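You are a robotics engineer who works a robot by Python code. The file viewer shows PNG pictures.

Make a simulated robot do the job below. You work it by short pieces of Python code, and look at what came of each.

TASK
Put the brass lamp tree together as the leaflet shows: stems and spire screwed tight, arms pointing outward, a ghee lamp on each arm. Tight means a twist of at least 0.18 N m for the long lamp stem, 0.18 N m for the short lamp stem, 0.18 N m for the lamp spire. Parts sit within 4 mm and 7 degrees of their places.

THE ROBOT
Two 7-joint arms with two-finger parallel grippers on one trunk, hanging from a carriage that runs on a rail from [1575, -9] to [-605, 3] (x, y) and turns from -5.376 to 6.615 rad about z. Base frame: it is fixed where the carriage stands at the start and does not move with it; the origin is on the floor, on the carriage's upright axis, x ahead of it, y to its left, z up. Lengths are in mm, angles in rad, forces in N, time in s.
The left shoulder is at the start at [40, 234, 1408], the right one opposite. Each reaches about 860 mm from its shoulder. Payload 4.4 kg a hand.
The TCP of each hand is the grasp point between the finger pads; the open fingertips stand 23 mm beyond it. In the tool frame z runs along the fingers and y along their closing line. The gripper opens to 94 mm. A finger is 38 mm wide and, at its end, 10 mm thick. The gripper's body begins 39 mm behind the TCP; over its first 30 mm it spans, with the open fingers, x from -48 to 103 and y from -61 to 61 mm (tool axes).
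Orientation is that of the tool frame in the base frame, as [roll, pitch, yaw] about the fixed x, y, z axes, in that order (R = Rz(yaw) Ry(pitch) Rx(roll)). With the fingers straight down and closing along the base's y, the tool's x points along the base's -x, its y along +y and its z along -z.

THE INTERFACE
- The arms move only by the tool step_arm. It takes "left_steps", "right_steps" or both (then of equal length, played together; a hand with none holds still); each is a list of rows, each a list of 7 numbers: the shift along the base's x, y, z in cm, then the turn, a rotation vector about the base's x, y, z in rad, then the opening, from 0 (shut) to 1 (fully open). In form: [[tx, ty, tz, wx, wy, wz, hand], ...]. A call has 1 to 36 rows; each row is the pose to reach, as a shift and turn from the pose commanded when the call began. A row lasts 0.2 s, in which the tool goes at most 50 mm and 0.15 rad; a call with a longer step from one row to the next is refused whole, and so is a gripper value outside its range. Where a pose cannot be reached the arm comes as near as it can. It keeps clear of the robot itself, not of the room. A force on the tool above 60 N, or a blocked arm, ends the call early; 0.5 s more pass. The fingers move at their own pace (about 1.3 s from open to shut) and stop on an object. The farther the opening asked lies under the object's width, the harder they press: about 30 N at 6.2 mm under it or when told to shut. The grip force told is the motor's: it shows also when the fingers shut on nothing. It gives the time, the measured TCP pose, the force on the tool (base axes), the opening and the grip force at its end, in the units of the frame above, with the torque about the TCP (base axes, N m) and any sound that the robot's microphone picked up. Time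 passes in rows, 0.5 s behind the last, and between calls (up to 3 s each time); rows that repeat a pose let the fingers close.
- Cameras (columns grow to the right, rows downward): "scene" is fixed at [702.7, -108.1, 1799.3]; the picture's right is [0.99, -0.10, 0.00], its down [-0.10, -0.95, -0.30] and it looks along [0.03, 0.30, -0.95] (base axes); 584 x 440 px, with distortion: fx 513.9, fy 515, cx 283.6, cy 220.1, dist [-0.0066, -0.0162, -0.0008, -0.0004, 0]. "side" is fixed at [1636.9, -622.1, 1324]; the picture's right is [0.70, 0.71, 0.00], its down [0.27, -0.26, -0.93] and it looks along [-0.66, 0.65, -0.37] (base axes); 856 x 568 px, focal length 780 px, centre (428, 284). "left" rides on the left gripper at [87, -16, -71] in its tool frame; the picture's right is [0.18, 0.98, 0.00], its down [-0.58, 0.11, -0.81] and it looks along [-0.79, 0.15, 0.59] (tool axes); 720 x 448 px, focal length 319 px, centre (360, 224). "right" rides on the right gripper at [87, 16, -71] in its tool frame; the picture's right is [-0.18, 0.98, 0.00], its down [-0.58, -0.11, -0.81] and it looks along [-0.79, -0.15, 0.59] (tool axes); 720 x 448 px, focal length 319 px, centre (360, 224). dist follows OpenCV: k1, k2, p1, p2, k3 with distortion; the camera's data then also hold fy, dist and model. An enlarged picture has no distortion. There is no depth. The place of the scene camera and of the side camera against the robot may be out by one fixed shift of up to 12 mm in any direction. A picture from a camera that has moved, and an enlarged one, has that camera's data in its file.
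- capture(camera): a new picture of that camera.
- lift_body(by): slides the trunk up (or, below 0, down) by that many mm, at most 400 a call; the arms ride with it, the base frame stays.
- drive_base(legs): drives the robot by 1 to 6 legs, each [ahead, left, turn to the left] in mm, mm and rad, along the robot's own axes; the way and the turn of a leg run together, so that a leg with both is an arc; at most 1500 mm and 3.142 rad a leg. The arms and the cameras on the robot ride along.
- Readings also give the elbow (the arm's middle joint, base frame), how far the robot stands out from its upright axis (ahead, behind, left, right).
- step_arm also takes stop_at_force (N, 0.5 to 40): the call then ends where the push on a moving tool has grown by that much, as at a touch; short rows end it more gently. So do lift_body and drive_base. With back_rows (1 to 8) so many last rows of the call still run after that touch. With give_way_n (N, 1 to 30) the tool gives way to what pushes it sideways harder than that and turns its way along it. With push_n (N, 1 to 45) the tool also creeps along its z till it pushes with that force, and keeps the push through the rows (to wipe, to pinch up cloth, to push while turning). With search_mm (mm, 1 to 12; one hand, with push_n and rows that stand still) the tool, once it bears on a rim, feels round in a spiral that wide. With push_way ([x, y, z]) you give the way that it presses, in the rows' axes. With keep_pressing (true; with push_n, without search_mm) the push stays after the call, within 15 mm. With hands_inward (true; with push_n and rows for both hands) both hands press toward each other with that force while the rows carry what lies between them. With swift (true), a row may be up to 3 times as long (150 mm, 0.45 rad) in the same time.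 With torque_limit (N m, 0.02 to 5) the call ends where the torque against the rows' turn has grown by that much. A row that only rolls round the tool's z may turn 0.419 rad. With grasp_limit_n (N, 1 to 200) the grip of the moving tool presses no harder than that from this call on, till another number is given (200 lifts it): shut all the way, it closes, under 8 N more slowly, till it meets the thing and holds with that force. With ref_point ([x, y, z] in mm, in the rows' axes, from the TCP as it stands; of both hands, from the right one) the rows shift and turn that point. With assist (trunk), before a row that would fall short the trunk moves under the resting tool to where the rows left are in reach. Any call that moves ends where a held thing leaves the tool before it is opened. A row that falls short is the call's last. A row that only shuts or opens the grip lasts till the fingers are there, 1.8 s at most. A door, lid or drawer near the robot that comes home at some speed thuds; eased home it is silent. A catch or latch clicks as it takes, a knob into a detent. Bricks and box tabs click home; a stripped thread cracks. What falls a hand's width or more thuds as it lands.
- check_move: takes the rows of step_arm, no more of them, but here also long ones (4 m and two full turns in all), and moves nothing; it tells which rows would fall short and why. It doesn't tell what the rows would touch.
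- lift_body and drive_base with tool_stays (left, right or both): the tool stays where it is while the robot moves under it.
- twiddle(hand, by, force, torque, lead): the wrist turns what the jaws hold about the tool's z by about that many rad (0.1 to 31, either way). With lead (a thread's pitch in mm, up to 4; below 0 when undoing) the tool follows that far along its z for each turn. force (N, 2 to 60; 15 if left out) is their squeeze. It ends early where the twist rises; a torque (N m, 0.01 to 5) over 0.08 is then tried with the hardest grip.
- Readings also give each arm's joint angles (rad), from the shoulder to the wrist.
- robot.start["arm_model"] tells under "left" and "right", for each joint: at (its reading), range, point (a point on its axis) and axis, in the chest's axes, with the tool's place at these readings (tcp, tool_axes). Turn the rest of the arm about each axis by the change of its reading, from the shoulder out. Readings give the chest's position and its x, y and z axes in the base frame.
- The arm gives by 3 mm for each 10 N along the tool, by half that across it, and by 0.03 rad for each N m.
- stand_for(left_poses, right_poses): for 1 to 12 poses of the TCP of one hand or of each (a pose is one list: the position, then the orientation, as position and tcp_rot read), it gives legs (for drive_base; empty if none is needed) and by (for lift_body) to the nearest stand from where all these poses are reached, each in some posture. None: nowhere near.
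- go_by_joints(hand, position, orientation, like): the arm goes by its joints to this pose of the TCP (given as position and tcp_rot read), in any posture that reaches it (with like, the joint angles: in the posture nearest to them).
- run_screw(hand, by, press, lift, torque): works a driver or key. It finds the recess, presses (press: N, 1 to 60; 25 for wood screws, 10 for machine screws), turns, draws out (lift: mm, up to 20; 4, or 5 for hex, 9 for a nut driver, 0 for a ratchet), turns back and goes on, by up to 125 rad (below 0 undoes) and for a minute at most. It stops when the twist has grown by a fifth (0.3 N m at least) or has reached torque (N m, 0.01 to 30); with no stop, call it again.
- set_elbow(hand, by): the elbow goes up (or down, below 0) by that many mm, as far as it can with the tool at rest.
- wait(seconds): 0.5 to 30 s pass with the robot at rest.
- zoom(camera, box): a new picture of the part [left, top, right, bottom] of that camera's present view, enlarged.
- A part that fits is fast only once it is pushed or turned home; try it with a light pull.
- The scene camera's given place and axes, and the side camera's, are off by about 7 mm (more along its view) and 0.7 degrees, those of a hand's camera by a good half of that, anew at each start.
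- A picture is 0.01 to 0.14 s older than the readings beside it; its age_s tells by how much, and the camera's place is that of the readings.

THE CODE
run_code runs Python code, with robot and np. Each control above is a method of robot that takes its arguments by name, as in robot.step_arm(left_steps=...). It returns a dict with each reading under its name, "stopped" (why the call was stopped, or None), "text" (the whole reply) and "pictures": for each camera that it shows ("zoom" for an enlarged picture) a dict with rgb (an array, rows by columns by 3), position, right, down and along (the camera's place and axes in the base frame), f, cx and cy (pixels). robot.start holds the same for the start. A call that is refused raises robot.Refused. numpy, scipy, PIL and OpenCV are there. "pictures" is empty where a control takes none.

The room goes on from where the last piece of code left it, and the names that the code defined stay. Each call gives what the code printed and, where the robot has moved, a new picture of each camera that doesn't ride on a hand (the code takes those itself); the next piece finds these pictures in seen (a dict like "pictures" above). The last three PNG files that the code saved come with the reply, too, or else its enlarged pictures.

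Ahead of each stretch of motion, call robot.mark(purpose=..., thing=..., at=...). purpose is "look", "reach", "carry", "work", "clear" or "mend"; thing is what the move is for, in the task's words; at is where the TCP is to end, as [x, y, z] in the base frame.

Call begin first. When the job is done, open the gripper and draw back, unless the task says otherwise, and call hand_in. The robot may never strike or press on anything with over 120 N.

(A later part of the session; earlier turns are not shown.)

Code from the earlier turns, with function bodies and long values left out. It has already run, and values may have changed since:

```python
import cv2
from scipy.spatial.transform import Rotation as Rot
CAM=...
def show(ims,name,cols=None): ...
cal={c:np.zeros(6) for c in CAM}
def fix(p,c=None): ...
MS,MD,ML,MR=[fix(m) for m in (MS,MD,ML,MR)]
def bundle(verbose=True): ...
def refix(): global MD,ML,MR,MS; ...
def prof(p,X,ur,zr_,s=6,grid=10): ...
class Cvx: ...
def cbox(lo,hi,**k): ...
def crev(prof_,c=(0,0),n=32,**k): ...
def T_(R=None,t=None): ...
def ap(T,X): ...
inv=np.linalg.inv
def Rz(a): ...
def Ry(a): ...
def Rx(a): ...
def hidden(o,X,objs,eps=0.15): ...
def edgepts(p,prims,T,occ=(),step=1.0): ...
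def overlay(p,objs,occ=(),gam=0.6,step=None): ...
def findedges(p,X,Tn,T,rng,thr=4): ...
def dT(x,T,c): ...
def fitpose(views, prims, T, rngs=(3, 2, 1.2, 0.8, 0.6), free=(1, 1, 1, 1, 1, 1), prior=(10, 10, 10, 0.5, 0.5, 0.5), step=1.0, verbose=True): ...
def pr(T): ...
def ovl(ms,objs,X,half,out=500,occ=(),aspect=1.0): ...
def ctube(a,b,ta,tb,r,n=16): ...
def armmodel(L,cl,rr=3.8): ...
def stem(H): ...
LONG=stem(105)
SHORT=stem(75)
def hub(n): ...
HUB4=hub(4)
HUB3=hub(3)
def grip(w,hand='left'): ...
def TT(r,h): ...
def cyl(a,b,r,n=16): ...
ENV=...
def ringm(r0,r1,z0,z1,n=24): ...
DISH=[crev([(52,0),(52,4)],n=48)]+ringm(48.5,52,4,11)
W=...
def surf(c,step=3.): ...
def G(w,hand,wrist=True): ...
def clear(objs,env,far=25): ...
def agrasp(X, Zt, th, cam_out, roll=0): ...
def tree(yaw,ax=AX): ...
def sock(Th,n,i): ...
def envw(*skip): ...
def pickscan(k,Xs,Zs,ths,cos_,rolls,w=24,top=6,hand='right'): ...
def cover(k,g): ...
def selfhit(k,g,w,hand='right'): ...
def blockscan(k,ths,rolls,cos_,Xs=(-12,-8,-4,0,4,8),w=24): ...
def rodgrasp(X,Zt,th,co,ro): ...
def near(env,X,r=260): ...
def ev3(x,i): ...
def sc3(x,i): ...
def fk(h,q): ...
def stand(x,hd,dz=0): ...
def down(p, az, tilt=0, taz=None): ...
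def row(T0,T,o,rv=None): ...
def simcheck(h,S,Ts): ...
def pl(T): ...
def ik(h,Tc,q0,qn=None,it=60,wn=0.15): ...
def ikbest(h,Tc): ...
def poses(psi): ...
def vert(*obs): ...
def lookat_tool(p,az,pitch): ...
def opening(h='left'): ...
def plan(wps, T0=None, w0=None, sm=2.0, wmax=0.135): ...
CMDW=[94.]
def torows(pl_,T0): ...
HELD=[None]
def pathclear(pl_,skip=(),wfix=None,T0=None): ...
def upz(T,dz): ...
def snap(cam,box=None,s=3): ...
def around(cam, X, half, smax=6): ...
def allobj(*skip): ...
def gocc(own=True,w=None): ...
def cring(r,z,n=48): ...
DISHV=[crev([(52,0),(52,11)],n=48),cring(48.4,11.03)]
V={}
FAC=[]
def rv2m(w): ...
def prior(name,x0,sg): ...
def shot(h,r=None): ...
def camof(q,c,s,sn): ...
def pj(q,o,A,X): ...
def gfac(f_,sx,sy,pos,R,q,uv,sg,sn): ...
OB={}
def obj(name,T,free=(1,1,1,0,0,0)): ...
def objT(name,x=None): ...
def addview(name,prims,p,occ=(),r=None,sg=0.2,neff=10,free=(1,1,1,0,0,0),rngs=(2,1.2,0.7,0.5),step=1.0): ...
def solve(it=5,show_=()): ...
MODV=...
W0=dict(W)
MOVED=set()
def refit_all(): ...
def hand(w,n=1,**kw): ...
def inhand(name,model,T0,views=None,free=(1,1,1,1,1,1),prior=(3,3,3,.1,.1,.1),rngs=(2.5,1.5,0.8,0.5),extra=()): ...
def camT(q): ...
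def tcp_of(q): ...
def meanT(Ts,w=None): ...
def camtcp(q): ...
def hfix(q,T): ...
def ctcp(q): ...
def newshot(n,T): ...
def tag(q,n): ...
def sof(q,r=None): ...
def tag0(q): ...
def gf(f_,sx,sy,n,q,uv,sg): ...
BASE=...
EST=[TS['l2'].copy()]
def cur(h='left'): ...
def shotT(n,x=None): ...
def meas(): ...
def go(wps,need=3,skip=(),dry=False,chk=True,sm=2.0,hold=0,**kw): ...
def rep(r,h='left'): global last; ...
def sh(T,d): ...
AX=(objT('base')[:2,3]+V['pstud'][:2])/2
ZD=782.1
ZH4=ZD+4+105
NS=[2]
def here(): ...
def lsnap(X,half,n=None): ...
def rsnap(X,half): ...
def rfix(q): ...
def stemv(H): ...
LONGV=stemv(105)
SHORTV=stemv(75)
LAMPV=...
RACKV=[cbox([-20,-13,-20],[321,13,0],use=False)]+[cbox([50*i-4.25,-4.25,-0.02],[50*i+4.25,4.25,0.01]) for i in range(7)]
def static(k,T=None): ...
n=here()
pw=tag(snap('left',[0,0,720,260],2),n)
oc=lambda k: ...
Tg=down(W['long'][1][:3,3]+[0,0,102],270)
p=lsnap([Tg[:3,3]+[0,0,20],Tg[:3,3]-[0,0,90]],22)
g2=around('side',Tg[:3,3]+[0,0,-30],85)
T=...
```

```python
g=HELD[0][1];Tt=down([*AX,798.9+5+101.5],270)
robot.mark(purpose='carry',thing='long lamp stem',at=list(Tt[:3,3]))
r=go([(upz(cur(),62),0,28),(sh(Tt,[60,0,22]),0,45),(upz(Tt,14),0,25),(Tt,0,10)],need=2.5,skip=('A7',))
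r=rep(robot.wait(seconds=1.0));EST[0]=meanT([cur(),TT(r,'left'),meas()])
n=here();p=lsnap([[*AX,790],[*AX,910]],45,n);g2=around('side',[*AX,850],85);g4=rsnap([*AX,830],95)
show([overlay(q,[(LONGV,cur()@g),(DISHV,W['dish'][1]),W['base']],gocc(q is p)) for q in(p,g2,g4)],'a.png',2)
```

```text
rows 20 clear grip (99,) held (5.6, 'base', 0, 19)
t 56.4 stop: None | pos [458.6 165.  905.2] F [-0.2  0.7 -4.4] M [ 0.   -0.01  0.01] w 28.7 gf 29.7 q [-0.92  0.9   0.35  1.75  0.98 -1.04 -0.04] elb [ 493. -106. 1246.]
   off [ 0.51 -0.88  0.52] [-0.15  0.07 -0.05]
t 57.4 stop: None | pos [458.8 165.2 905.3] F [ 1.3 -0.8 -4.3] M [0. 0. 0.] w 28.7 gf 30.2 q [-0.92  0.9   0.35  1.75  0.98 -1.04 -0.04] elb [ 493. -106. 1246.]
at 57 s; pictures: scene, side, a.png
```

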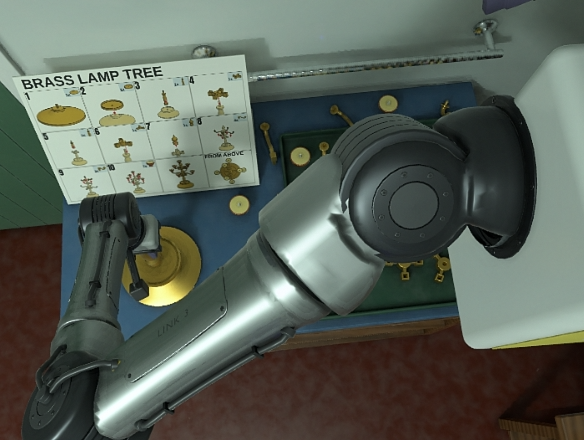

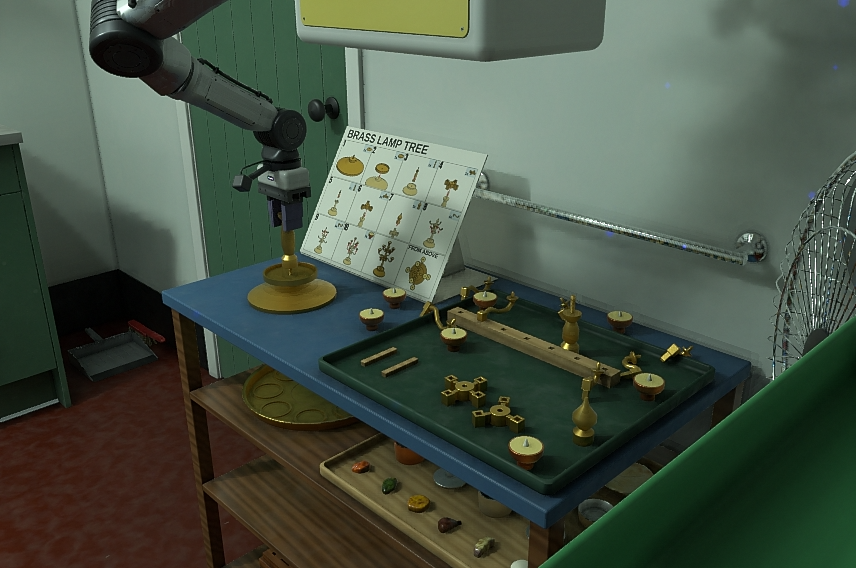

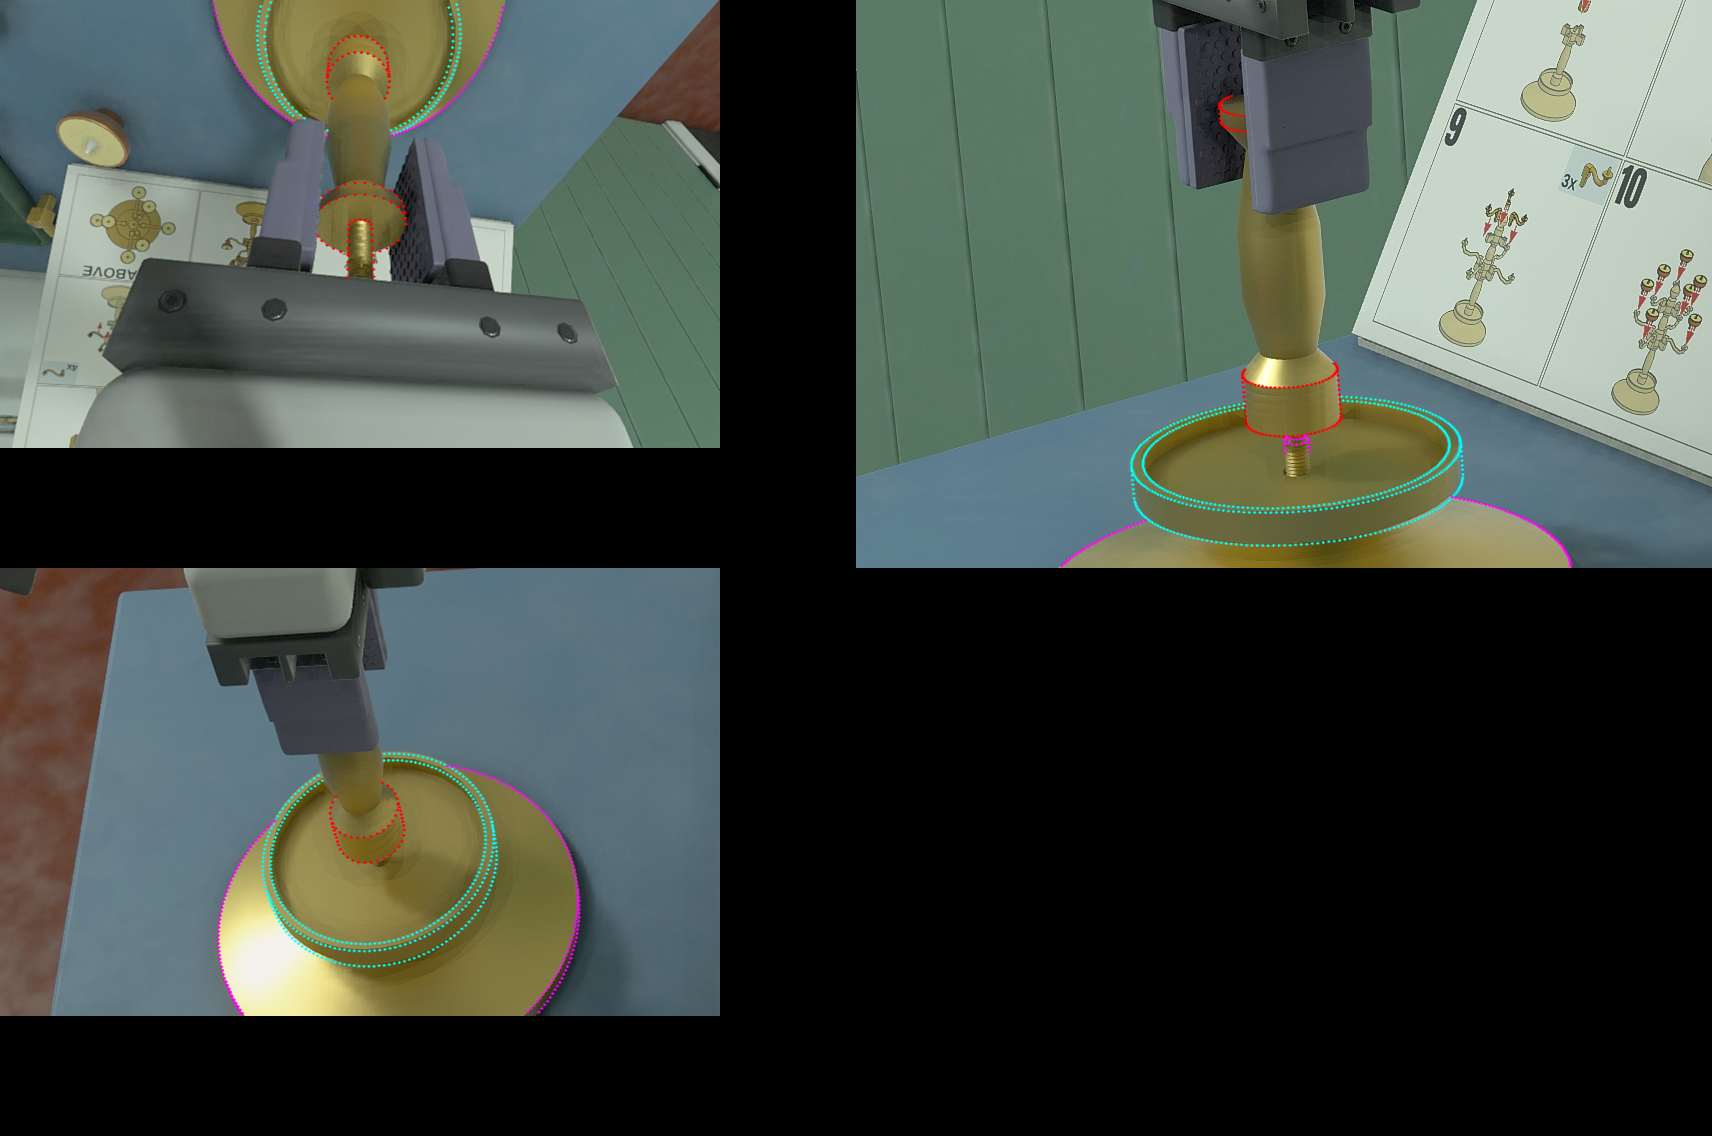

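```python
def solve(it=4,show_=(),quiet=True):
    names=list(V);off=np.cumsum([0]+[len(V[n]) for n in names]);ix={n:np.arange(off[i],off[i+1]) for i,n in enumerate(names)}
    for _ in range(it):
        H=np.eye(off[-1])*1e-9;b=np.zeros(off[-1]);bad=[]
        for k,(ns,f,rob,lab) in enumerate(FAC):
            xs=[V[n] for n in ns];r0=f(*xs)
            if k not in JC or _==1:
                J=[]
                for i,n in enumerate(ns):
                    for j in range(len(xs[i])):
                        x=list(xs);x[i]=xs[i].copy();x[i][j]+=1e-5;J.append((f(*x)-r0)/1e-5)
                JC[k]=np.array(J).T
            J=JC[k];nr=np.linalg.norm(r0);w=1 if rob is None else 1/(1+(nr/(2*rob))**2);id_=np.concatenate([ix[n] for n in ns])
            H[np.ix_(id_,id_)]+=w*J.T@J;b[id_]+=w*J.T@r0
            if nr>3.2 and k>=NF[0]: bad.append((lab,round(float(nr),1)))
        d=-np.linalg.solve(H,b)
        for n in names: V[n]=V[n]+d[ix[n]]
    NF[0]=len(FAC);sd=np.sqrt(np.diag(inv(H)));print('bad',bad)
    for c in CAM:
        cal[c]=V['c'+c].copy()
        if not quiet or c=='left': print(c,cal[c][:3],np.degrees(cal[c][3:]),'sd',sd[ix['c'+c]][:3],np.degrees(sd[ix['c'+c]][3:]))
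    for n in show_: print(n,pr(objT(n[1:])) if n[0]=='o' else V[n][:3],sd[ix[n]][:3])
    refix()
JC={};NF=[len(FAC)]
def treeocc(*skip): return [v for k,v in W.items() if k not in skip and np.linalg.norm(v[1][:2,3]-cur()[:2,3])<260]
def measure(n,views,statics=(),held=True,sgg=(0.4,0.006),rngs=(2.5,1.5,0.8,0.5),noheld=()):
    # statics: (name in W, variable, model)
    out=[]
    if held:
        nm,g=HELD[0];hn=nm+n;fr=(1,1,1,1,1,nm[0] in 'Ah');obj(hn,cur()@g,fr)
        T=fitpose([(q,gocc(q['cam']=='left')+treeocc(nm)) for q in views if q['cam'] not in noheld],MODV[nm],cur()@g,free=fr,prior=(1.5,1.5,1.5,.03,.03,.03),rngs=rngs,verbose=False);OB[hn]=T;W[nm]=(W[nm][0],T)
        def f(s,x):
            D=inv(shotT(n,s))@objT(hn,x);return np.r_[(D[:3,3]-g[:3,3])/sgg[0],Rot.from_matrix(D[:3,:3]@g[:3,:3].T).as_rotvec()/sgg[1]]
        FAC.append(([n,'o'+hn],f,2,'grip'));out.append('o'+hn)
        for q in views:
            if q['cam'] not in noheld: addview(hn,MODV[nm],q,gocc(q['cam']=='left')+treeocc(nm),free=fr,rngs=(1.2,0.7,0.5),sg=0.3 if nm[0]=='A' else 0.2)
    for k,vn,m in statics:
        out.append('o'+vn)
        for q in views:
            try: addview(vn,m,q,gocc(q['cam']=='left')+treeocc(k),rngs=rngs,sg=0.3 if k[0] in 'Ab' else 0.2)
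            except Exception as e: print('no view',k,q['cam'])
    solve(4,out+[n]);EST[0]=shotT(n);print('tcp',pr(cur()))
    for k,vn,m in statics:
        if k in W: W[k]=(W[k][0],objT(vn))
    if held: T=objT(hn);HELD[0]=(nm,inv(cur())@T);W[nm]=(W[nm][0],T);print('in hand',pr(HELD[0][1]))
def ovall(views,keys,name='a.png',cols=2,size=None):
    ims=[overlay(rfix(q) if 'shot' in q else fix(q),[(MODV.get(k,W[k][0] if k in W else None),W[k][1] if k in W else objT(k+'_')) for k in keys],gocc(q['cam']=='left')+treeocc(*keys)) for q in views]
    show([cv2.resize(i,None,fx=448/i.shape[0],fy=448/i.shape[0],interpolation=cv2.INTER_AREA) for i in ims],name,cols)
obj('dishT',W['dish'][1])
FAC.append((['odishT','obase'],lambda a,b:(objT('dishT',a)-objT('base',b))[:2,3]/0.3,None,'dishc'))
measure(n,[p,g2,g4],[('base','base',BASE),('dish','dishT',DISHV)]);print(V['pstud'])
ovall([p,g2],['long','dish','base'])
```

```text
bad [('longl4side', 4.4), ('longl4right', 3.6)]
left [-1.53  4.8  -4.37] [-0.09 -0.32 -0.01] sd [0.16 0.19 0.19] [0.04 0.05 0.04]
olongl4 ([458.83, 165.75, 804.75], [0.27, -0.11, -0.03]) [0.26 0.27 0.27]
obase ([457.84, 166.59, 739.64], [-0.0, 0.0, 0.0]) [0.24 0.26 0.26]
odishT ([457.26, 166.22, 782.58], [0.0, 0.0, -0.0]) [0.25 0.27 0.27]
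l4 [ 0.18 -0.02 -0.13] [0.24 0.27 0.25]
tcp ([458.61, 165.94, 905.74], [179.97, -0.08, -90.03])
in hand ([0.04, -0.28, 100.99], [-179.65, 0.14, -90.0])
[457.83 166.51 798.64]
at 57 s; pictures: a.png
```

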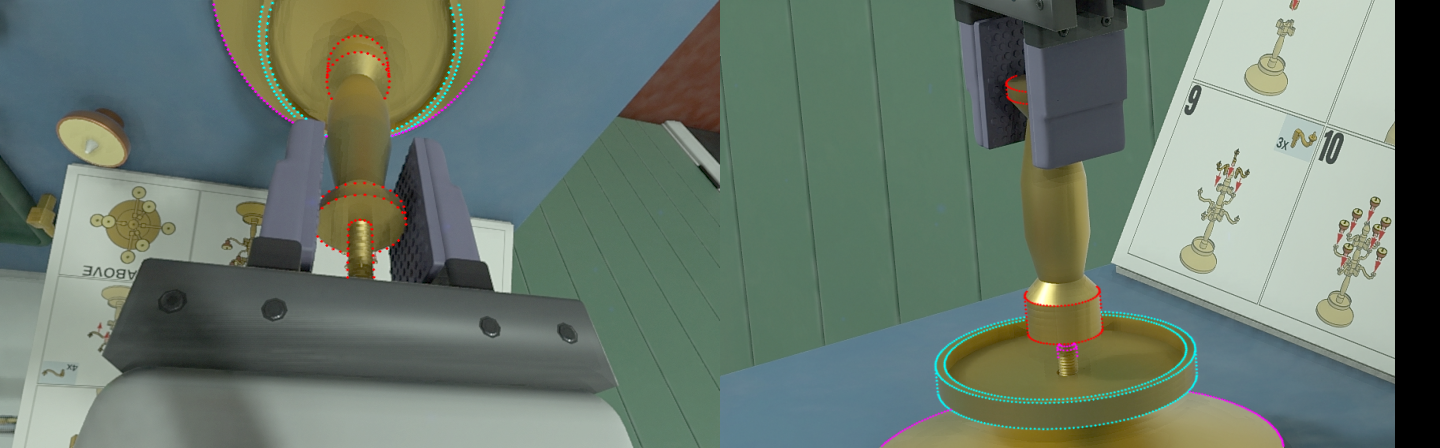

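```python
AX=(objT('base')[:2,3]+V['pstud'][:2])/2;d=np.r_[AX-(0.6*W['long'][1][:2,3]+0.4*cur()[:2,3]),0];z0=cur()[2,3]
r=go([(sh(cur(),d+[0,0,-3]),0,2.5),(sh(cur(),d+[0,0,-19]),0,1.5)],need=None,sm=1,stop_at_force=6)
print('foot z',W['long'][1][2,3])
g2=around('side',[*AX,800],40);show([overlay(g2,[(LONGV,W['long'][1]),(DISHV,W['dish'][1])])],'a.png')
```

```text
rows 13 clear grip (99,) held (99,)
t 59.9 stop: stopped in row 10 (left hand): the force on the tool changed by as much as was asked; the commanded pose now lies on the row's line, as far along as the tool got | pos [457.8 167.8 893.3] F [-1.2  0.3 -3.6] M [ 0.01  0.   -0.03] w 28.7 gf 29.9 q [-0.88  0.89  0.31  1.72  0.97 -1.03 -0.05] elb [ 499.  -99. 1240.]
   >> stopped in row 10 (left hand): the force on the tool changed by as much as was asked; the commanded pose now lies on the row's line, as far along as the tool got
   off [-0.17  0.55  6.93] [ 0.   -0.01  0.01]
   estimate reset
foot z 792.6801039715621
at 60 s; pictures: scene, side, a.png
```

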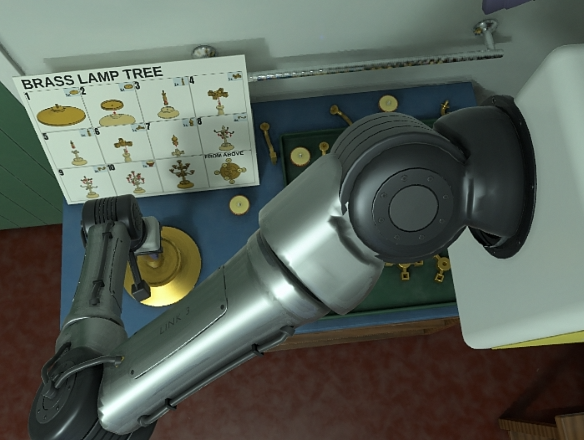

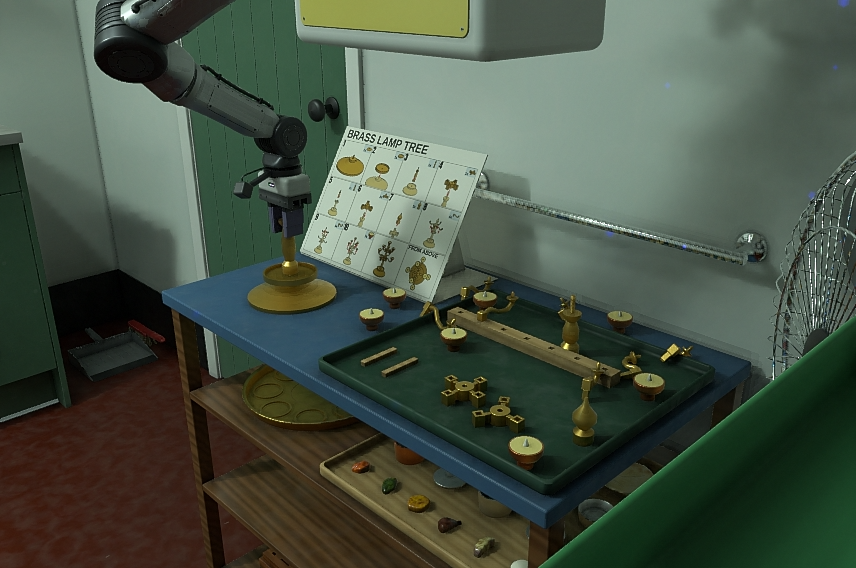

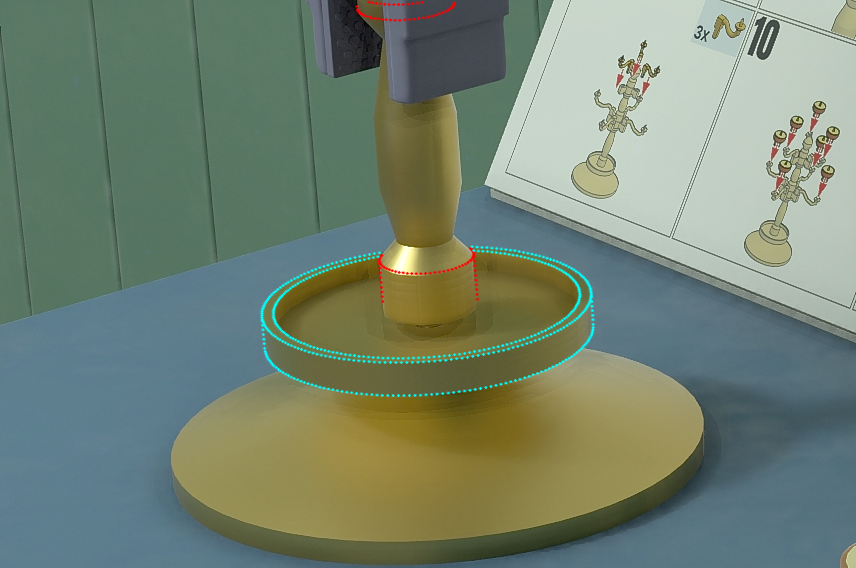

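```python
robot.mark(purpose='work',thing='long lamp stem',at=[*AX,cur()[2,3]-6.2])
r=robot.twiddle(hand='left',by=31,force=20,torque=0.28,lead=1.25);rep(r);print(r['left_tcp_rot'],r['text'][:600] if 0 else '')
EST[0]=meanT([TT(r,'left'),meas()]);CMDW[0]=opening();HELD[0]=None
g2=around('side',[*AX,830],75)
T=fitpose([(g2,gocc(False))],LONGV,T_(None,[*AX,788]),free=(0,0,1,0,0,0),rngs=(4,3,2,1,0.5));print(pr(T))
show([overlay(g2,[(LONGV,T),W['base']],gocc(False)+[W['dish']])],'a.png')
```

```text
t 119.3 stop: None | pos [457.3 166.7 887.5] F [-0.4  0.6  0. ] M [ 0.01 -0.01 -0.01] w 44.7 gf 0.1 q [-0.38  1.51 -0.86  1.71  1.04 -0.39 -2.59] elb [ 430.   63. 1358.]
   >> fingers rolled: 18.85 | strokes: 7
[-3.131, 0.003, 1.557] 
  fit n [208] med [0.19] sd [0.   0.   0.09] [0. 0. 0.]
([457.83, 166.55, 788.34], [0.0, 0.0, 0.0])
at 119 s; pictures: scene, side, a.png
```

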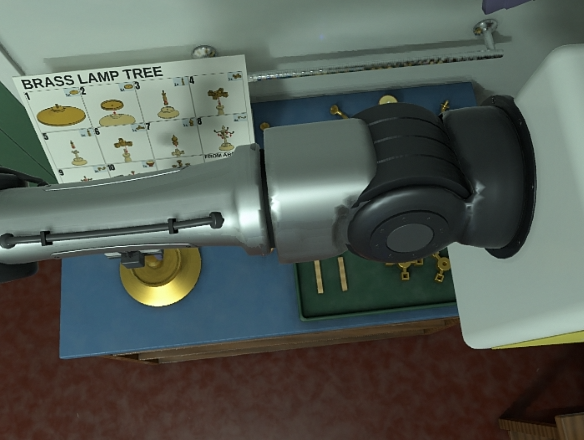

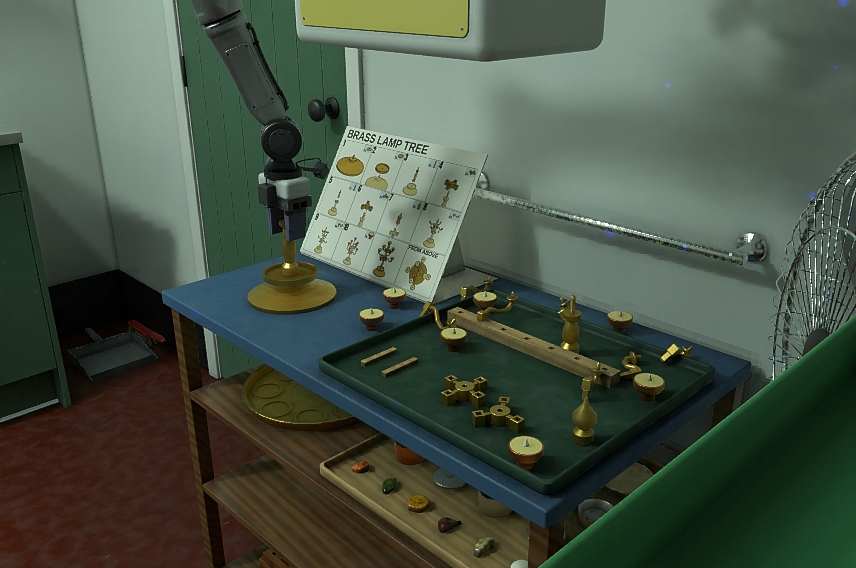

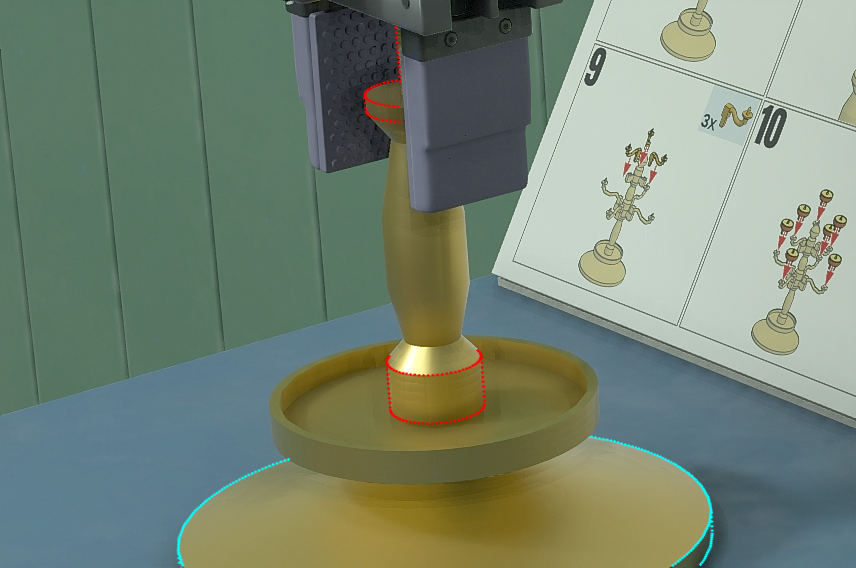

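```python
r=robot.twiddle(hand='left',by=16,force=20,torque=0.28,lead=1.25);rep(r);print(r['left_tcp_rot'])
EST[0]=meanT([TT(r,'left'),meas()]);CMDW[0]=opening()
g2=around('side',[*AX,830],75)
T=fitpose([(g2,gocc(False))],LONGV,T_(None,[*AX,787]),free=(0,0,1,0,0,0),rngs=(4,3,2,1,0.5));print(pr(T))
show([overlay(g2,[(LONGV,T),W['base']],gocc(False)+[W['dish']])],'a.png')
```

```text
t 162.7 stop: the twist at the wrist rose to the torque asked for | pos [458.  165.6 886.5] F [ 0.4  0.5 -0.9] M [-0.02  0.    0.01] w 44.7 gf 0.0 q [-0.38  1.51 -0.86  1.7   1.04 -0.39 -0.15] elb [ 427.   58. 1355.]
   >> fingers rolled: 6.702 | strokes: 5 | stopped: the twist at the wrist rose to the torque asked for
[3.135, -0.006, -2.274]
  fit n [140] med [0.14] sd [0.   0.   0.11] [0. 0. 0.]
([457.83, 166.55, 787.01], [0.0, 0.0, 0.0])
at 163 s; pictures: scene, side, a.png
```

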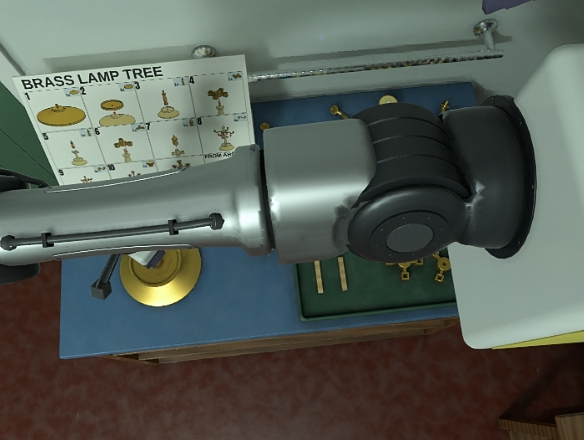

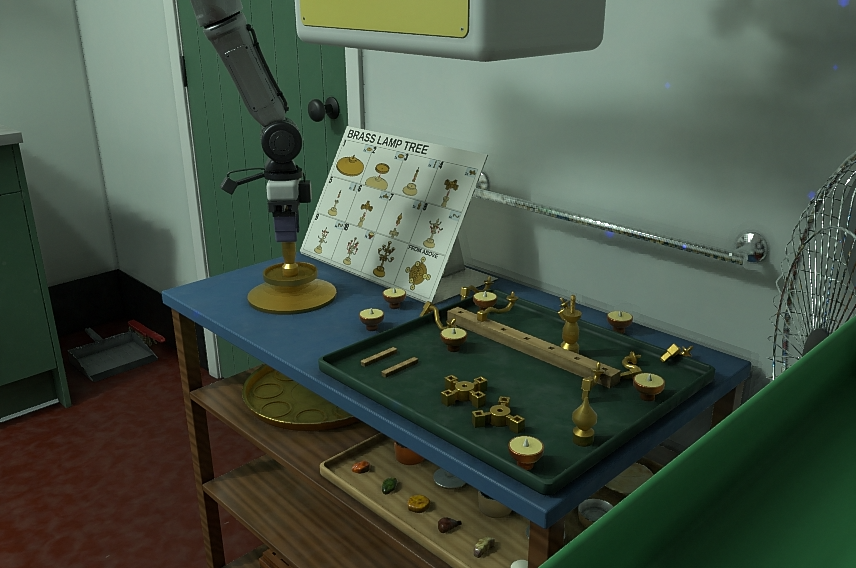

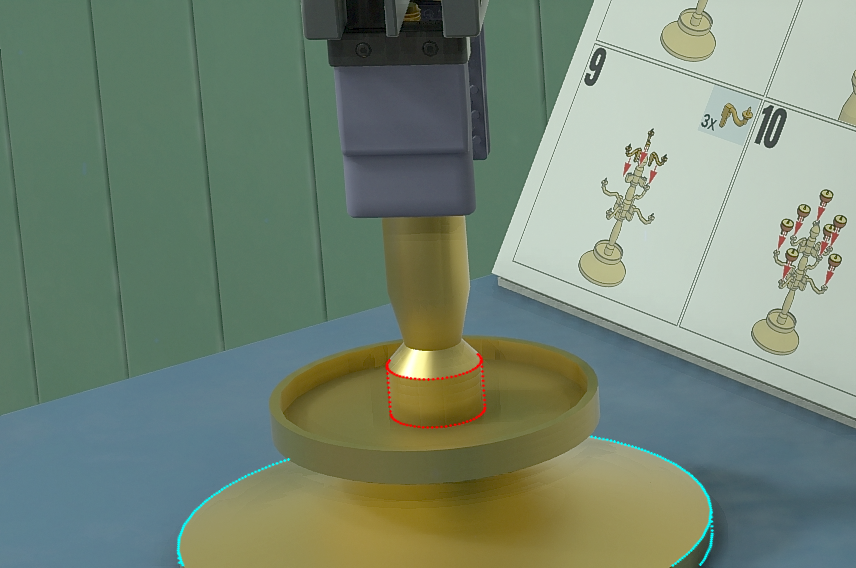

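```python
ZD=782.4;ZH4=ZD+4+105;ZH3=ZH4+18+75
W['long']=(LONG,T_(None,[*AX,ZD+4]));W['hub4']=(HUB4,objT('hub4'))
def yaw(T): return np.degrees(np.arctan2(T[1,0],T[0,0]))
print(pr(W['hub4'][1]))
Tg=down(W['hub4'][1][:3,3]+[0,0,23+2.5],yaw(W['hub4'][1])+180)
robot.mark(purpose='reach',thing='four-socket hub',at=list(Tg[:3,3]))
r=go([(upz(cur(),78),50,30),(down([600,150,965],215),70,48),(upz(Tg,75),90,48),(upz(Tg,45),90,25)],need=1.5)
n=here();pw=tag(snap('left',[120,0,620,260],2.5),n)
W['hub3']=(HUB3,objT('hub3_'))
measure(n,[pw],[('hub4','hub4',HUB4),('hub3','hub3_',HUB3)],held=False)
ovall([pw],['hub4','hub3','spire'],cols=1)
```

```text
([962.8, 114.03, 745.51], [-0.0, -0.0, -6.82])
rows 17 clear grip (6.6, 'long', 0, 0) held (99,)
t 167.0 stop: None | pos [962.1 115.7 814.3] F [-0.4  0.4  0. ] M [ 0.03 -0.01  0.  ] w 89.6 gf 0.1 q [-0.04  0.48 -1.3   1.88  0.09 -1.4  -0.34] elb [ 653.   44. 1062.]
   off [-0.41  1.21 -1.16] [ 0.13 -0.26 -0.07]
bad []
left [-1.48  4.77 -4.43] [-0.09 -0.31 -0.02] sd [0.15 0.19 0.18] [0.04 0.05 0.04]
ohub4 ([962.81, 113.81, 745.51], [-0.0, -0.0, -6.81]) [0.22 0.26 0.27]
ohub3_ ([1043.63, 98.27, 745.52], [-0.0, -0.0, -0.32]) [0.24 0.3  0.27]
l5 [-0.11  0.42  0.1 ] [0.29 0.27 0.28]
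tcp ([962.57, 114.81, 815.77], [179.94, 0.08, 173.15])
at 167 s; pictures: scene, side, a.png
```

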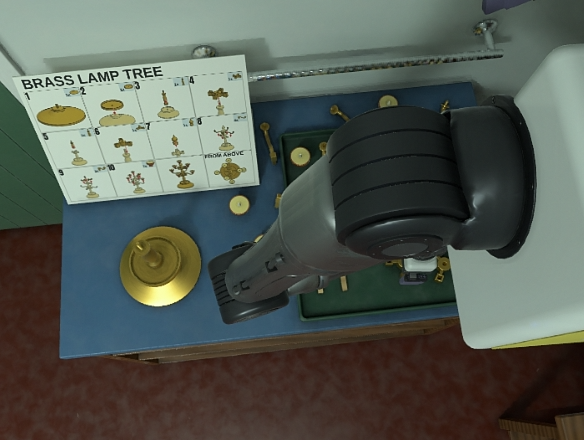

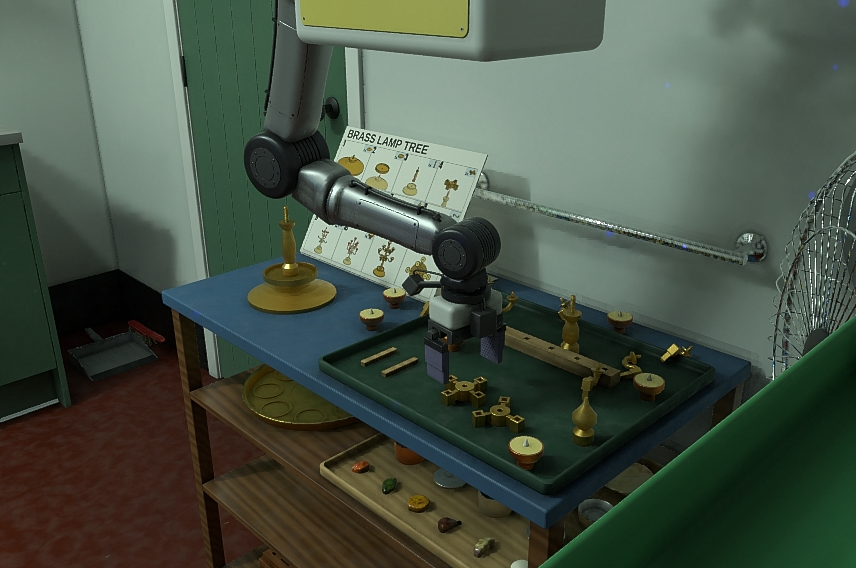

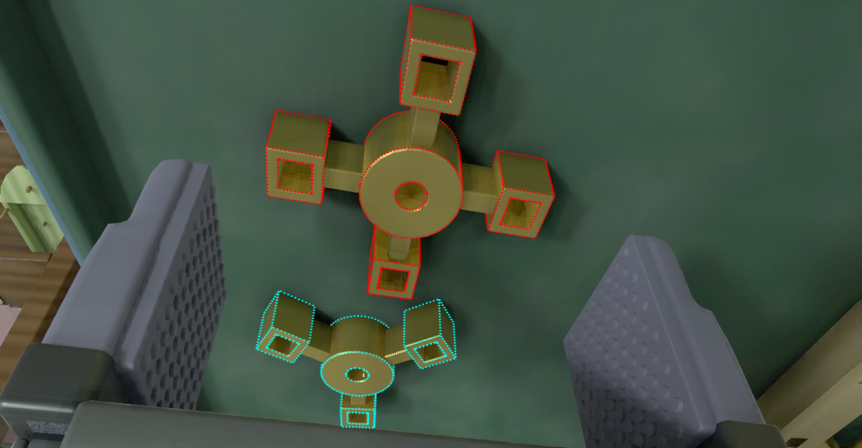

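```python
def treeview(k,vn,model,free=(1,1,1,1,1,0),half=75,cams=('scene','side','right'),c=None):
    c=W[k][1][:3,3]+[0,0,60] if c is None else c
    vs=[rsnap(c,half) if cm=='right' else around(cm,c,half) for cm in cams]
    if vn not in OB: obj(vn,W[k][1],free)
    oc=[v for n_,v in W.items() if n_!=k and np.linalg.norm(v[1][:2,3]-AX)<200]
    for q in vs: addview(vn,model,q,oc,free=free,rngs=(2.5,1.5,0.8,0.5))
    return vs
vs=treeview('long','longT',LONGV);solve(4,('olongT',));W['long']=(LONG,objT('longT'));print('stud top',ap(objT('longT'),[0,0,135]))
ovall(vs,['long'],cols=3)
Tg=down(W['hub4'][1][:3,3]+[0,0,23+2.5],yaw(W['hub4'][1])+180)
r=go([(upz(Tg,20),88,20),(Tg,86,12)],need=2)
hand(0)
HELD[0]=('hub4',inv(cur())@W['hub4'][1]);MOVED.add('hub4')
top=ap(objT('longT'),[0,0,135]);Tt=down(top+[0,0,5+25.5],225)
robot.mark(purpose='carry',thing='four-socket hub',at=list(Tt[:3,3]-[0,0,35]))
r=go([(upz(cur(),60),0,30),(down([600,160,965],215),0,48),(upz(Tt,12),0,35),(Tt,0,10)],need=2.5)
def settle():
    r=rep(robot.wait(seconds=1.0));EST[0]=meanT([cur(),TT(r,'left'),meas()],[2,1,1])
settle()
n=here();p=lsnap([top,top-[0,0,40]],45,n);g2=around('side',top,55);g4=rsnap(top,70)
measure(n,[p,g2,g4],[('long','longT',LONGV)]);ovall([p,g2],['hub4','long'],'b.png')
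```

```text
bad [('longTside', 3.6)]
left [-1.48  4.76 -4.43] [-0.09 -0.31 -0.01] sd [0.15 0.19 0.18] [0.04 0.05 0.04]
olongT ([457.69, 166.63, 786.54], [-0.0, 0.2, -0.0]) [0.27 0.28 0.27]
stud top [458.18 166.64 921.54]
rows 5 clear grip (2.6, 'tray', 0, 4) held (99,)
t 168.6 stop: None | pos [962.9 114.7 770.4] F [-0.6  0.7  0.1] M [ 0.03 -0.01  0.01] w 86.6 gf 0.1 q [-0.04  0.44 -1.3   1.71  0.08 -1.28 -0.34] elb [ 668.   46. 1054.]
   off [ 0.73  0.11 -0.24] [ 0.12 -0.11 -0.1 ]
t 169.8 stop: None | pos [962.9 114.9 770.5] F [-0.4 -0.2 -0.5] M [0.06 0.   0.03] w 76.0 gf 29.6 q [-0.04  0.44 -1.3   1.71  0.08 -1.28 -0.34] elb [ 668.   46. 1054.]
rows 18 clear grip (6.2, 'tray', 3, 0) held (5.1, 'long', 0, 17)
t 173.7 stop: None | pos [457.8 166.5 950.3] F [-0.4 -0.5 -1.4] M [-0.02  0.01  0.  ] w 76.0 gf 30.2 q [-0.46  1.73 -0.87  1.87  1.   -0.28 -0.06] elb [ 427.   94. 1431.]
   off [ 0.07 -0.51 -0.67] [-0.15  0.14 -0.36]
t 174.7 stop: None | pos [458.1 166.6 950.4] F [-0.8  0.1 -2.2] M [ 0.   -0.01  0.  ] w 76.0 gf 30.0 q [-0.46  1.73 -0.87  1.87  1.   -0.29 -0.06] elb [ 427.   94. 1431.]
bad [('hub4l6side', 3.4), ('hub4l6right', 3.3), ('longTright', 3.2)]
left [-1.48  4.7  -4.45] [-0.08 -0.31 -0.02] sd [0.15 0.18 0.17] [0.04 0.04 0.04]
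ohub4l6 ([458.02, 166.2, 926.5], [-0.15, 0.19, 44.71]) [0.23 0.24 0.24]
olongT ([457.74, 166.59, 786.49], [-0.02, 0.14, -0.0]) [0.24 0.25 0.24]
l6 [-0.26 -0.12  0.01] [0.23 0.24 0.27]
tcp ([458.12, 166.24, 951.67], [180.0, -0.13, -135.24])
in hand ([0.04, 0.05, 25.17], [179.85, -0.06, -179.96])
at 175 s; pictures: scene, side, b.png
```

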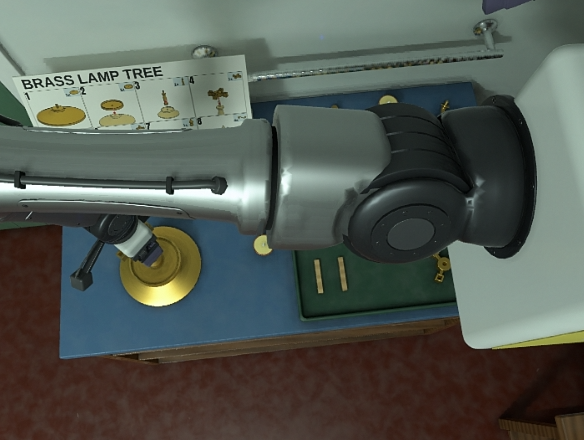

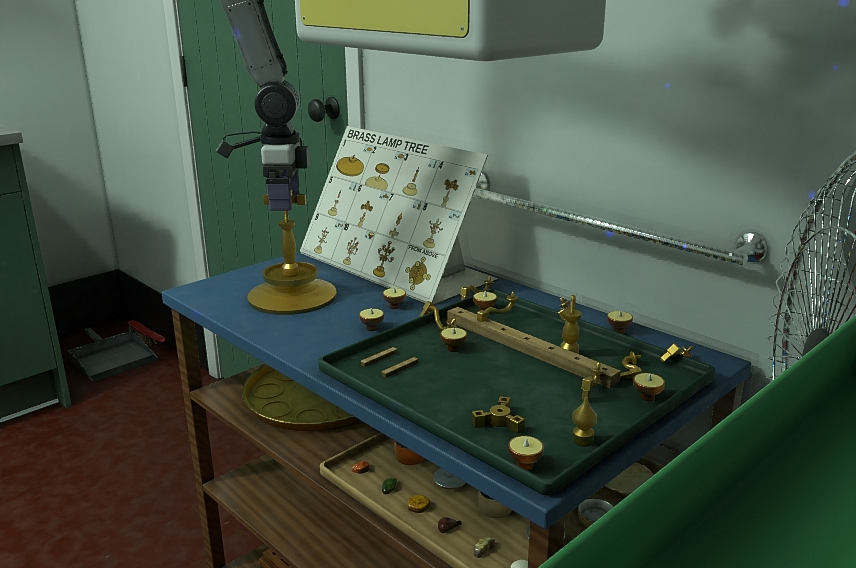

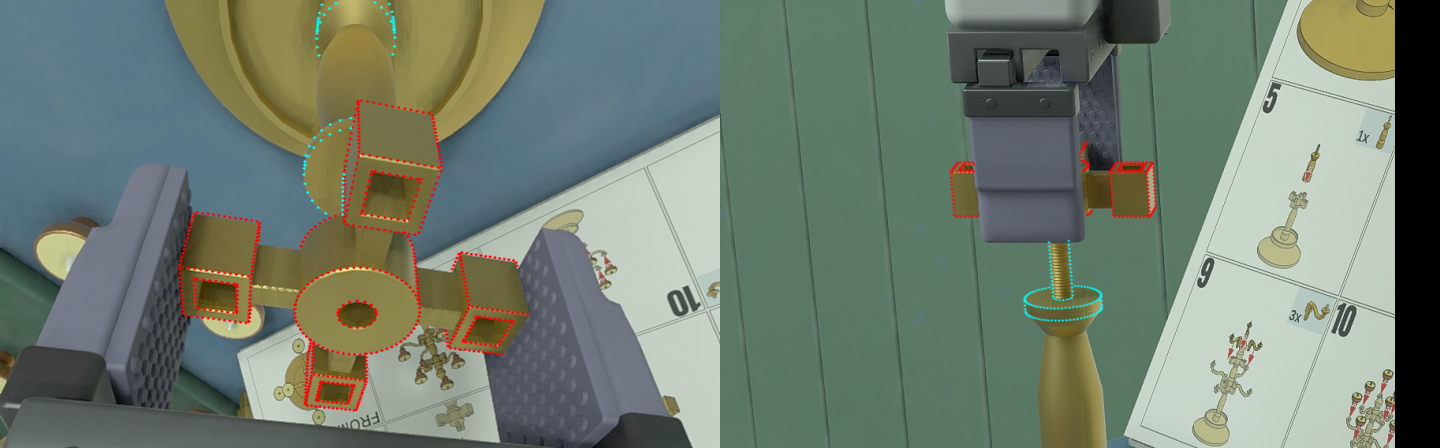

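```python
top=ap(objT('longT'),[0,0,135]);d=np.r_[top[:2]-W['hub4'][1][:2,3],0]
r=go([(sh(cur(),d+[0,0,-3]),0,2.5),(sh(cur(),d+[0,0,-9]),0,2),(sh(cur(),d+[0,0,-30]),0,4.5),(sh(cur(),d+[0,0,-37]),0,1.5)],need=None,sm=1,stop_at_force=6)
print(pr(W['hub4'][1]))
assert W['hub4'][1][2,3]<893
robot.mark(purpose='clear',thing='four-socket hub',at=list(cur()[:3,3]+[0,0,50]))
hand(90);HELD[0]=None;W['hub4']=(HUB4,T_(Rz(np.radians(yaw(W['hub4'][1]))),[*top[:2],891.5]))
W['short']=(SHORT,objT('short_'));Tg=down(W['short'][1][:3,3]+[0,0,72],250)
robot.mark(purpose='reach',thing='short lamp stem',at=list(Tg[:3,3]))
r=go([(upz(cur(),50),90,25),(down([620,190,965],232),75,48),(sh(Tg,[-60,-20,85]),50,48),(upz(Tg,68),50,30)],need=1.5)
settle();n=here();pw=tag(snap('left',[120,0,620,260],2.5),n)
measure(n,[pw],[('short','short_',SHORTV),('rack','rack_',RACKV),('L3','L3_',LAMPV)],held=False)
ovall([pw],['short','rack','L3'],cols=1)
```

```text
rows 15 clear grip (99,) held (99,)
t 178.1 stop: None | pos [458.  167.6 915. ] F [ 1.  -1.6  3.6] M [ 0.04 -0.05 -0.01] w 76.0 gf 29.9 q [-0.46  1.61 -0.81  1.78  1.04 -0.34 -0.17] elb [ 423.   72. 1391.]
   off [-0.16  0.93  1.82] [ 0.08 -0.04 -0.17]
([458.03, 166.93, 890.04], [-0.14, 0.16, 44.66])
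t 179.3 stop: None | pos [458.2 167.6 915.3] F [ 0.  -0.6  0.7] M [ 0.   -0.03 -0.01] w 90.2 gf 0.1 q [-0.46  1.61 -0.81  1.78  1.04 -0.34 -0.17] elb [ 423.   72. 1391.]
rows 17 clear grip (6.6, 'hub4', 3, 0) held (99,)
t 183.2 stop: None | pos [991.5 333.4 884.5] F [-1.5  0.  -0.7] M [0.   0.02 0.  ] w 49.9 gf 0.1 q [ 0.25  0.3  -0.98  1.74  0.37 -1.63  0.67] elb [ 722.  154. 1059.]
   off [-0.21  0.68 -0.84] [-0.2  -0.05 -0.17]
t 184.2 stop: None | pos [992.7 332.8 883.3] F [-0.3  0.2 -0.1] M [ 0.   -0.03  0.01] w 49.9 gf 0.0 q [ 0.24  0.29 -0.97  1.73  0.37 -1.63  0.68] elb [ 721.  151. 1056.]
bad []
left [-1.53  4.71 -4.41] [-0.09 -0.33  0.  ] sd [0.14 0.17 0.17] [0.04 0.04 0.04]
oshort_ ([992.11, 331.51, 745.49], [0.0, 0.0, 0.0]) [0.22 0.26 0.25]
orack_ ([779.9, 299.97, 765.34], [-0.0, -0.0, -0.45]) [0.22 0.26 0.25]
oL3_ ([992.51, 476.6, 739.02], [0.0, -0.0, 0.0]) [0.26 0.3  0.29]
l7 [ 0.32  0.19 -0.26] [0.22 0.26 0.25]
tcp ([992.81, 332.51, 884.33], [-179.91, -0.09, -109.79])
at 184 s; pictures: scene, side, a.png
```

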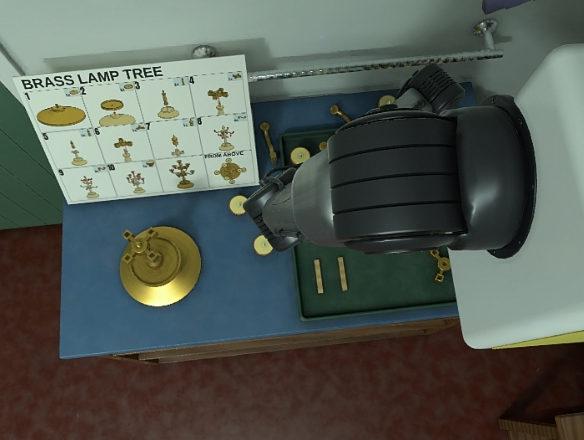

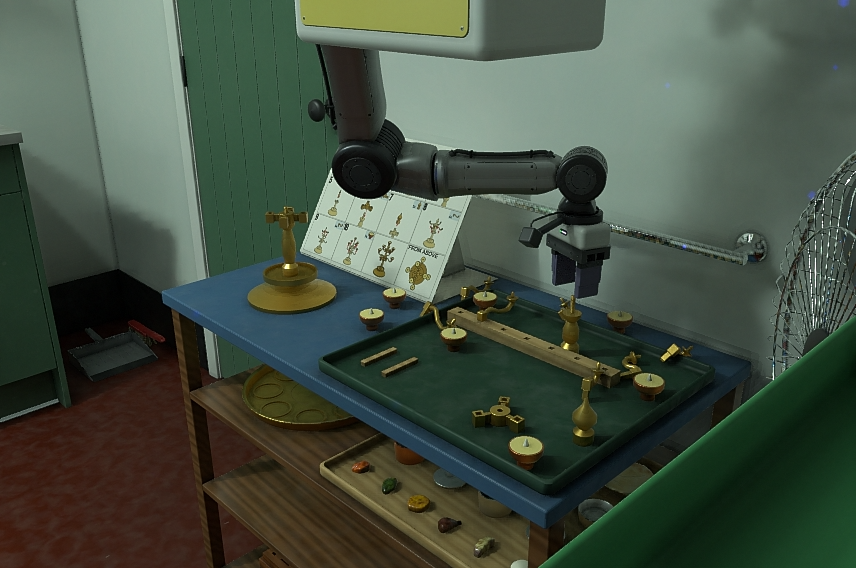

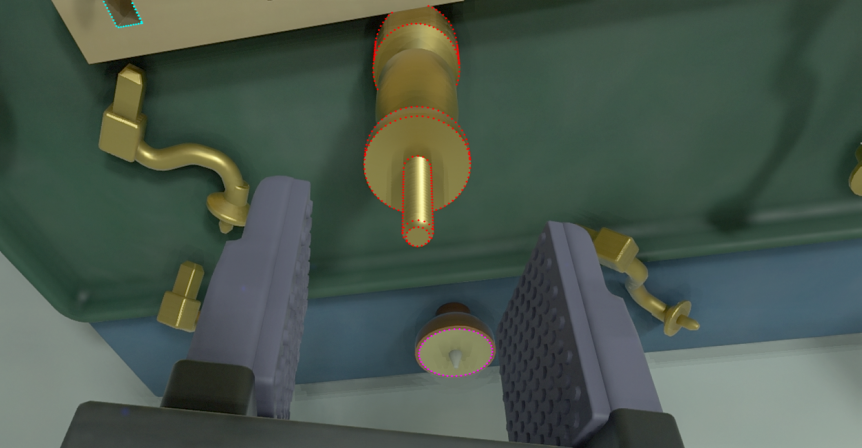

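```python
vs=treeview('hub4','hub4T',HUB4,free=(1,1,1,1,1,1),half=55,c=W['hub4'][1][:3,3]+[0,0,9]);solve(4,('ohub4T',));W['hub4']=(HUB4,objT('hub4T'))
W['short']=(SHORT,objT('short_'));Tg=down(W['short'][1][:3,3]+[0,0,72],250)
r=go([(upz(Tg,25),44,25),(Tg,40,12)],need=2)
hand(0)
HELD[0]=('short',inv(cur())@W['short'][1]);MOVED.add('short')
top=ap(objT('longT'),[0,0,135]);Tt=down(top+[0,0,5+72],270)
robot.mark(purpose='carry',thing='short lamp stem',at=list(Tt[:3,3]-[0,0,11]))
r=go([(upz(cur(),65),0,25),(down([600,195,1005],265),0,48),(upz(Tt,14),0,35),(Tt,0,10)],need=2.5)
settle()
n=here();p=lsnap([top+[0,0,60],top-[0,0,20]],45,n);g2=around('side',top+[0,0,25],65);g4=rsnap(top+[0,0,15],70)
measure(n,[p,g2,g4],[('hub4','hub4T',HUB4)]);ovall([p,g2],['short','hub4','long'],'b.png');print(ap(objT('longT'),[0,0,135]))
```

```text
bad [('hub4Tright', 3.6)]
left [-1.53  4.71 -4.42] [-0.09 -0.33  0.  ] sd [0.14 0.17 0.17] [0.04 0.04 0.04]
ohub4T ([458.27, 167.0, 891.18], [0.01, -0.2, 44.65]) [0.23 0.24 0.25]
rows 6 clear grip (5.0, 'short', 0, 4) held (99,)
t 185.9 stop: None | pos [990.4 331.4 818.4] F [ 0.   0.4 -0.7] M [-0.01  0.   -0.01] w 40.2 gf 0.1 q [ 0.23  0.27 -1.01  1.53  0.34 -1.43  0.64] elb [ 731.  152. 1054.]
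   off [-1.38 -0.53  1.44] [ 0.03  0.06 -0.12]
t 186.7 stop: None | pos [990.6 331.4 818.5] F [ 0.9 -0.2 -0.1] M [ 0.    0.01 -0.03] w 29.2 gf 30.3 q [ 0.23  0.27 -1.01  1.53  0.34 -1.44  0.64] elb [ 728.  148. 1054.]
rows 20 clear grip (32.2, 'rack', 0, 0) held (4.6, 'long', 0, 19)
t 191.0 stop: None | pos [457.7 167.1 999.2] F [-0.4  0.4 -2.4] M [0.03 0.01 0.  ] w 28.9 gf 30.2 q [-0.59  1.93 -0.84  1.98  0.75 -0.15  1.1 ] elb [ 445.  137. 1488.]
   off [-0.19  0.52  1.25] [-0.01  0.08 -0.11]
t 192.0 stop: None | pos [457.8 166.9 999.3] F [ 0.3  0.1 -3.9] M [ 0.   -0.03 -0.02] w 28.9 gf 30.4 q [-0.59  1.93 -0.84  1.98  0.75 -0.15  1.1 ] elb [ 445.  141. 1490.]
bad [('shortl8side', 4.4), ('shortl8right', 4.0), ('hub4Tleft', 3.3), ('hub4Tright', 4.4)]
left [-1.53  4.76 -4.48] [-0.1  -0.34 -0.  ] sd [0.14 0.17 0.17] [0.04 0.04 0.04]
oshortl8 ([457.91, 168.45, 926.56], [-0.14, -0.34, 19.98]) [0.23 0.23 0.23]
ohub4T ([458.22, 166.98, 891.25], [0.03, -0.15, 44.68]) [0.2  0.22 0.22]
l8 [-0.44  0.36 -0.  ] [0.21 0.24 0.27]
tcp ([457.52, 167.25, 999.36], [179.94, -0.05, -90.07])
in hand ([-1.27, -0.46, 72.79], [179.88, 0.41, -110.05])
[458.08 166.52 921.56]
at 192 s; pictures: scene, side, b.png
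```

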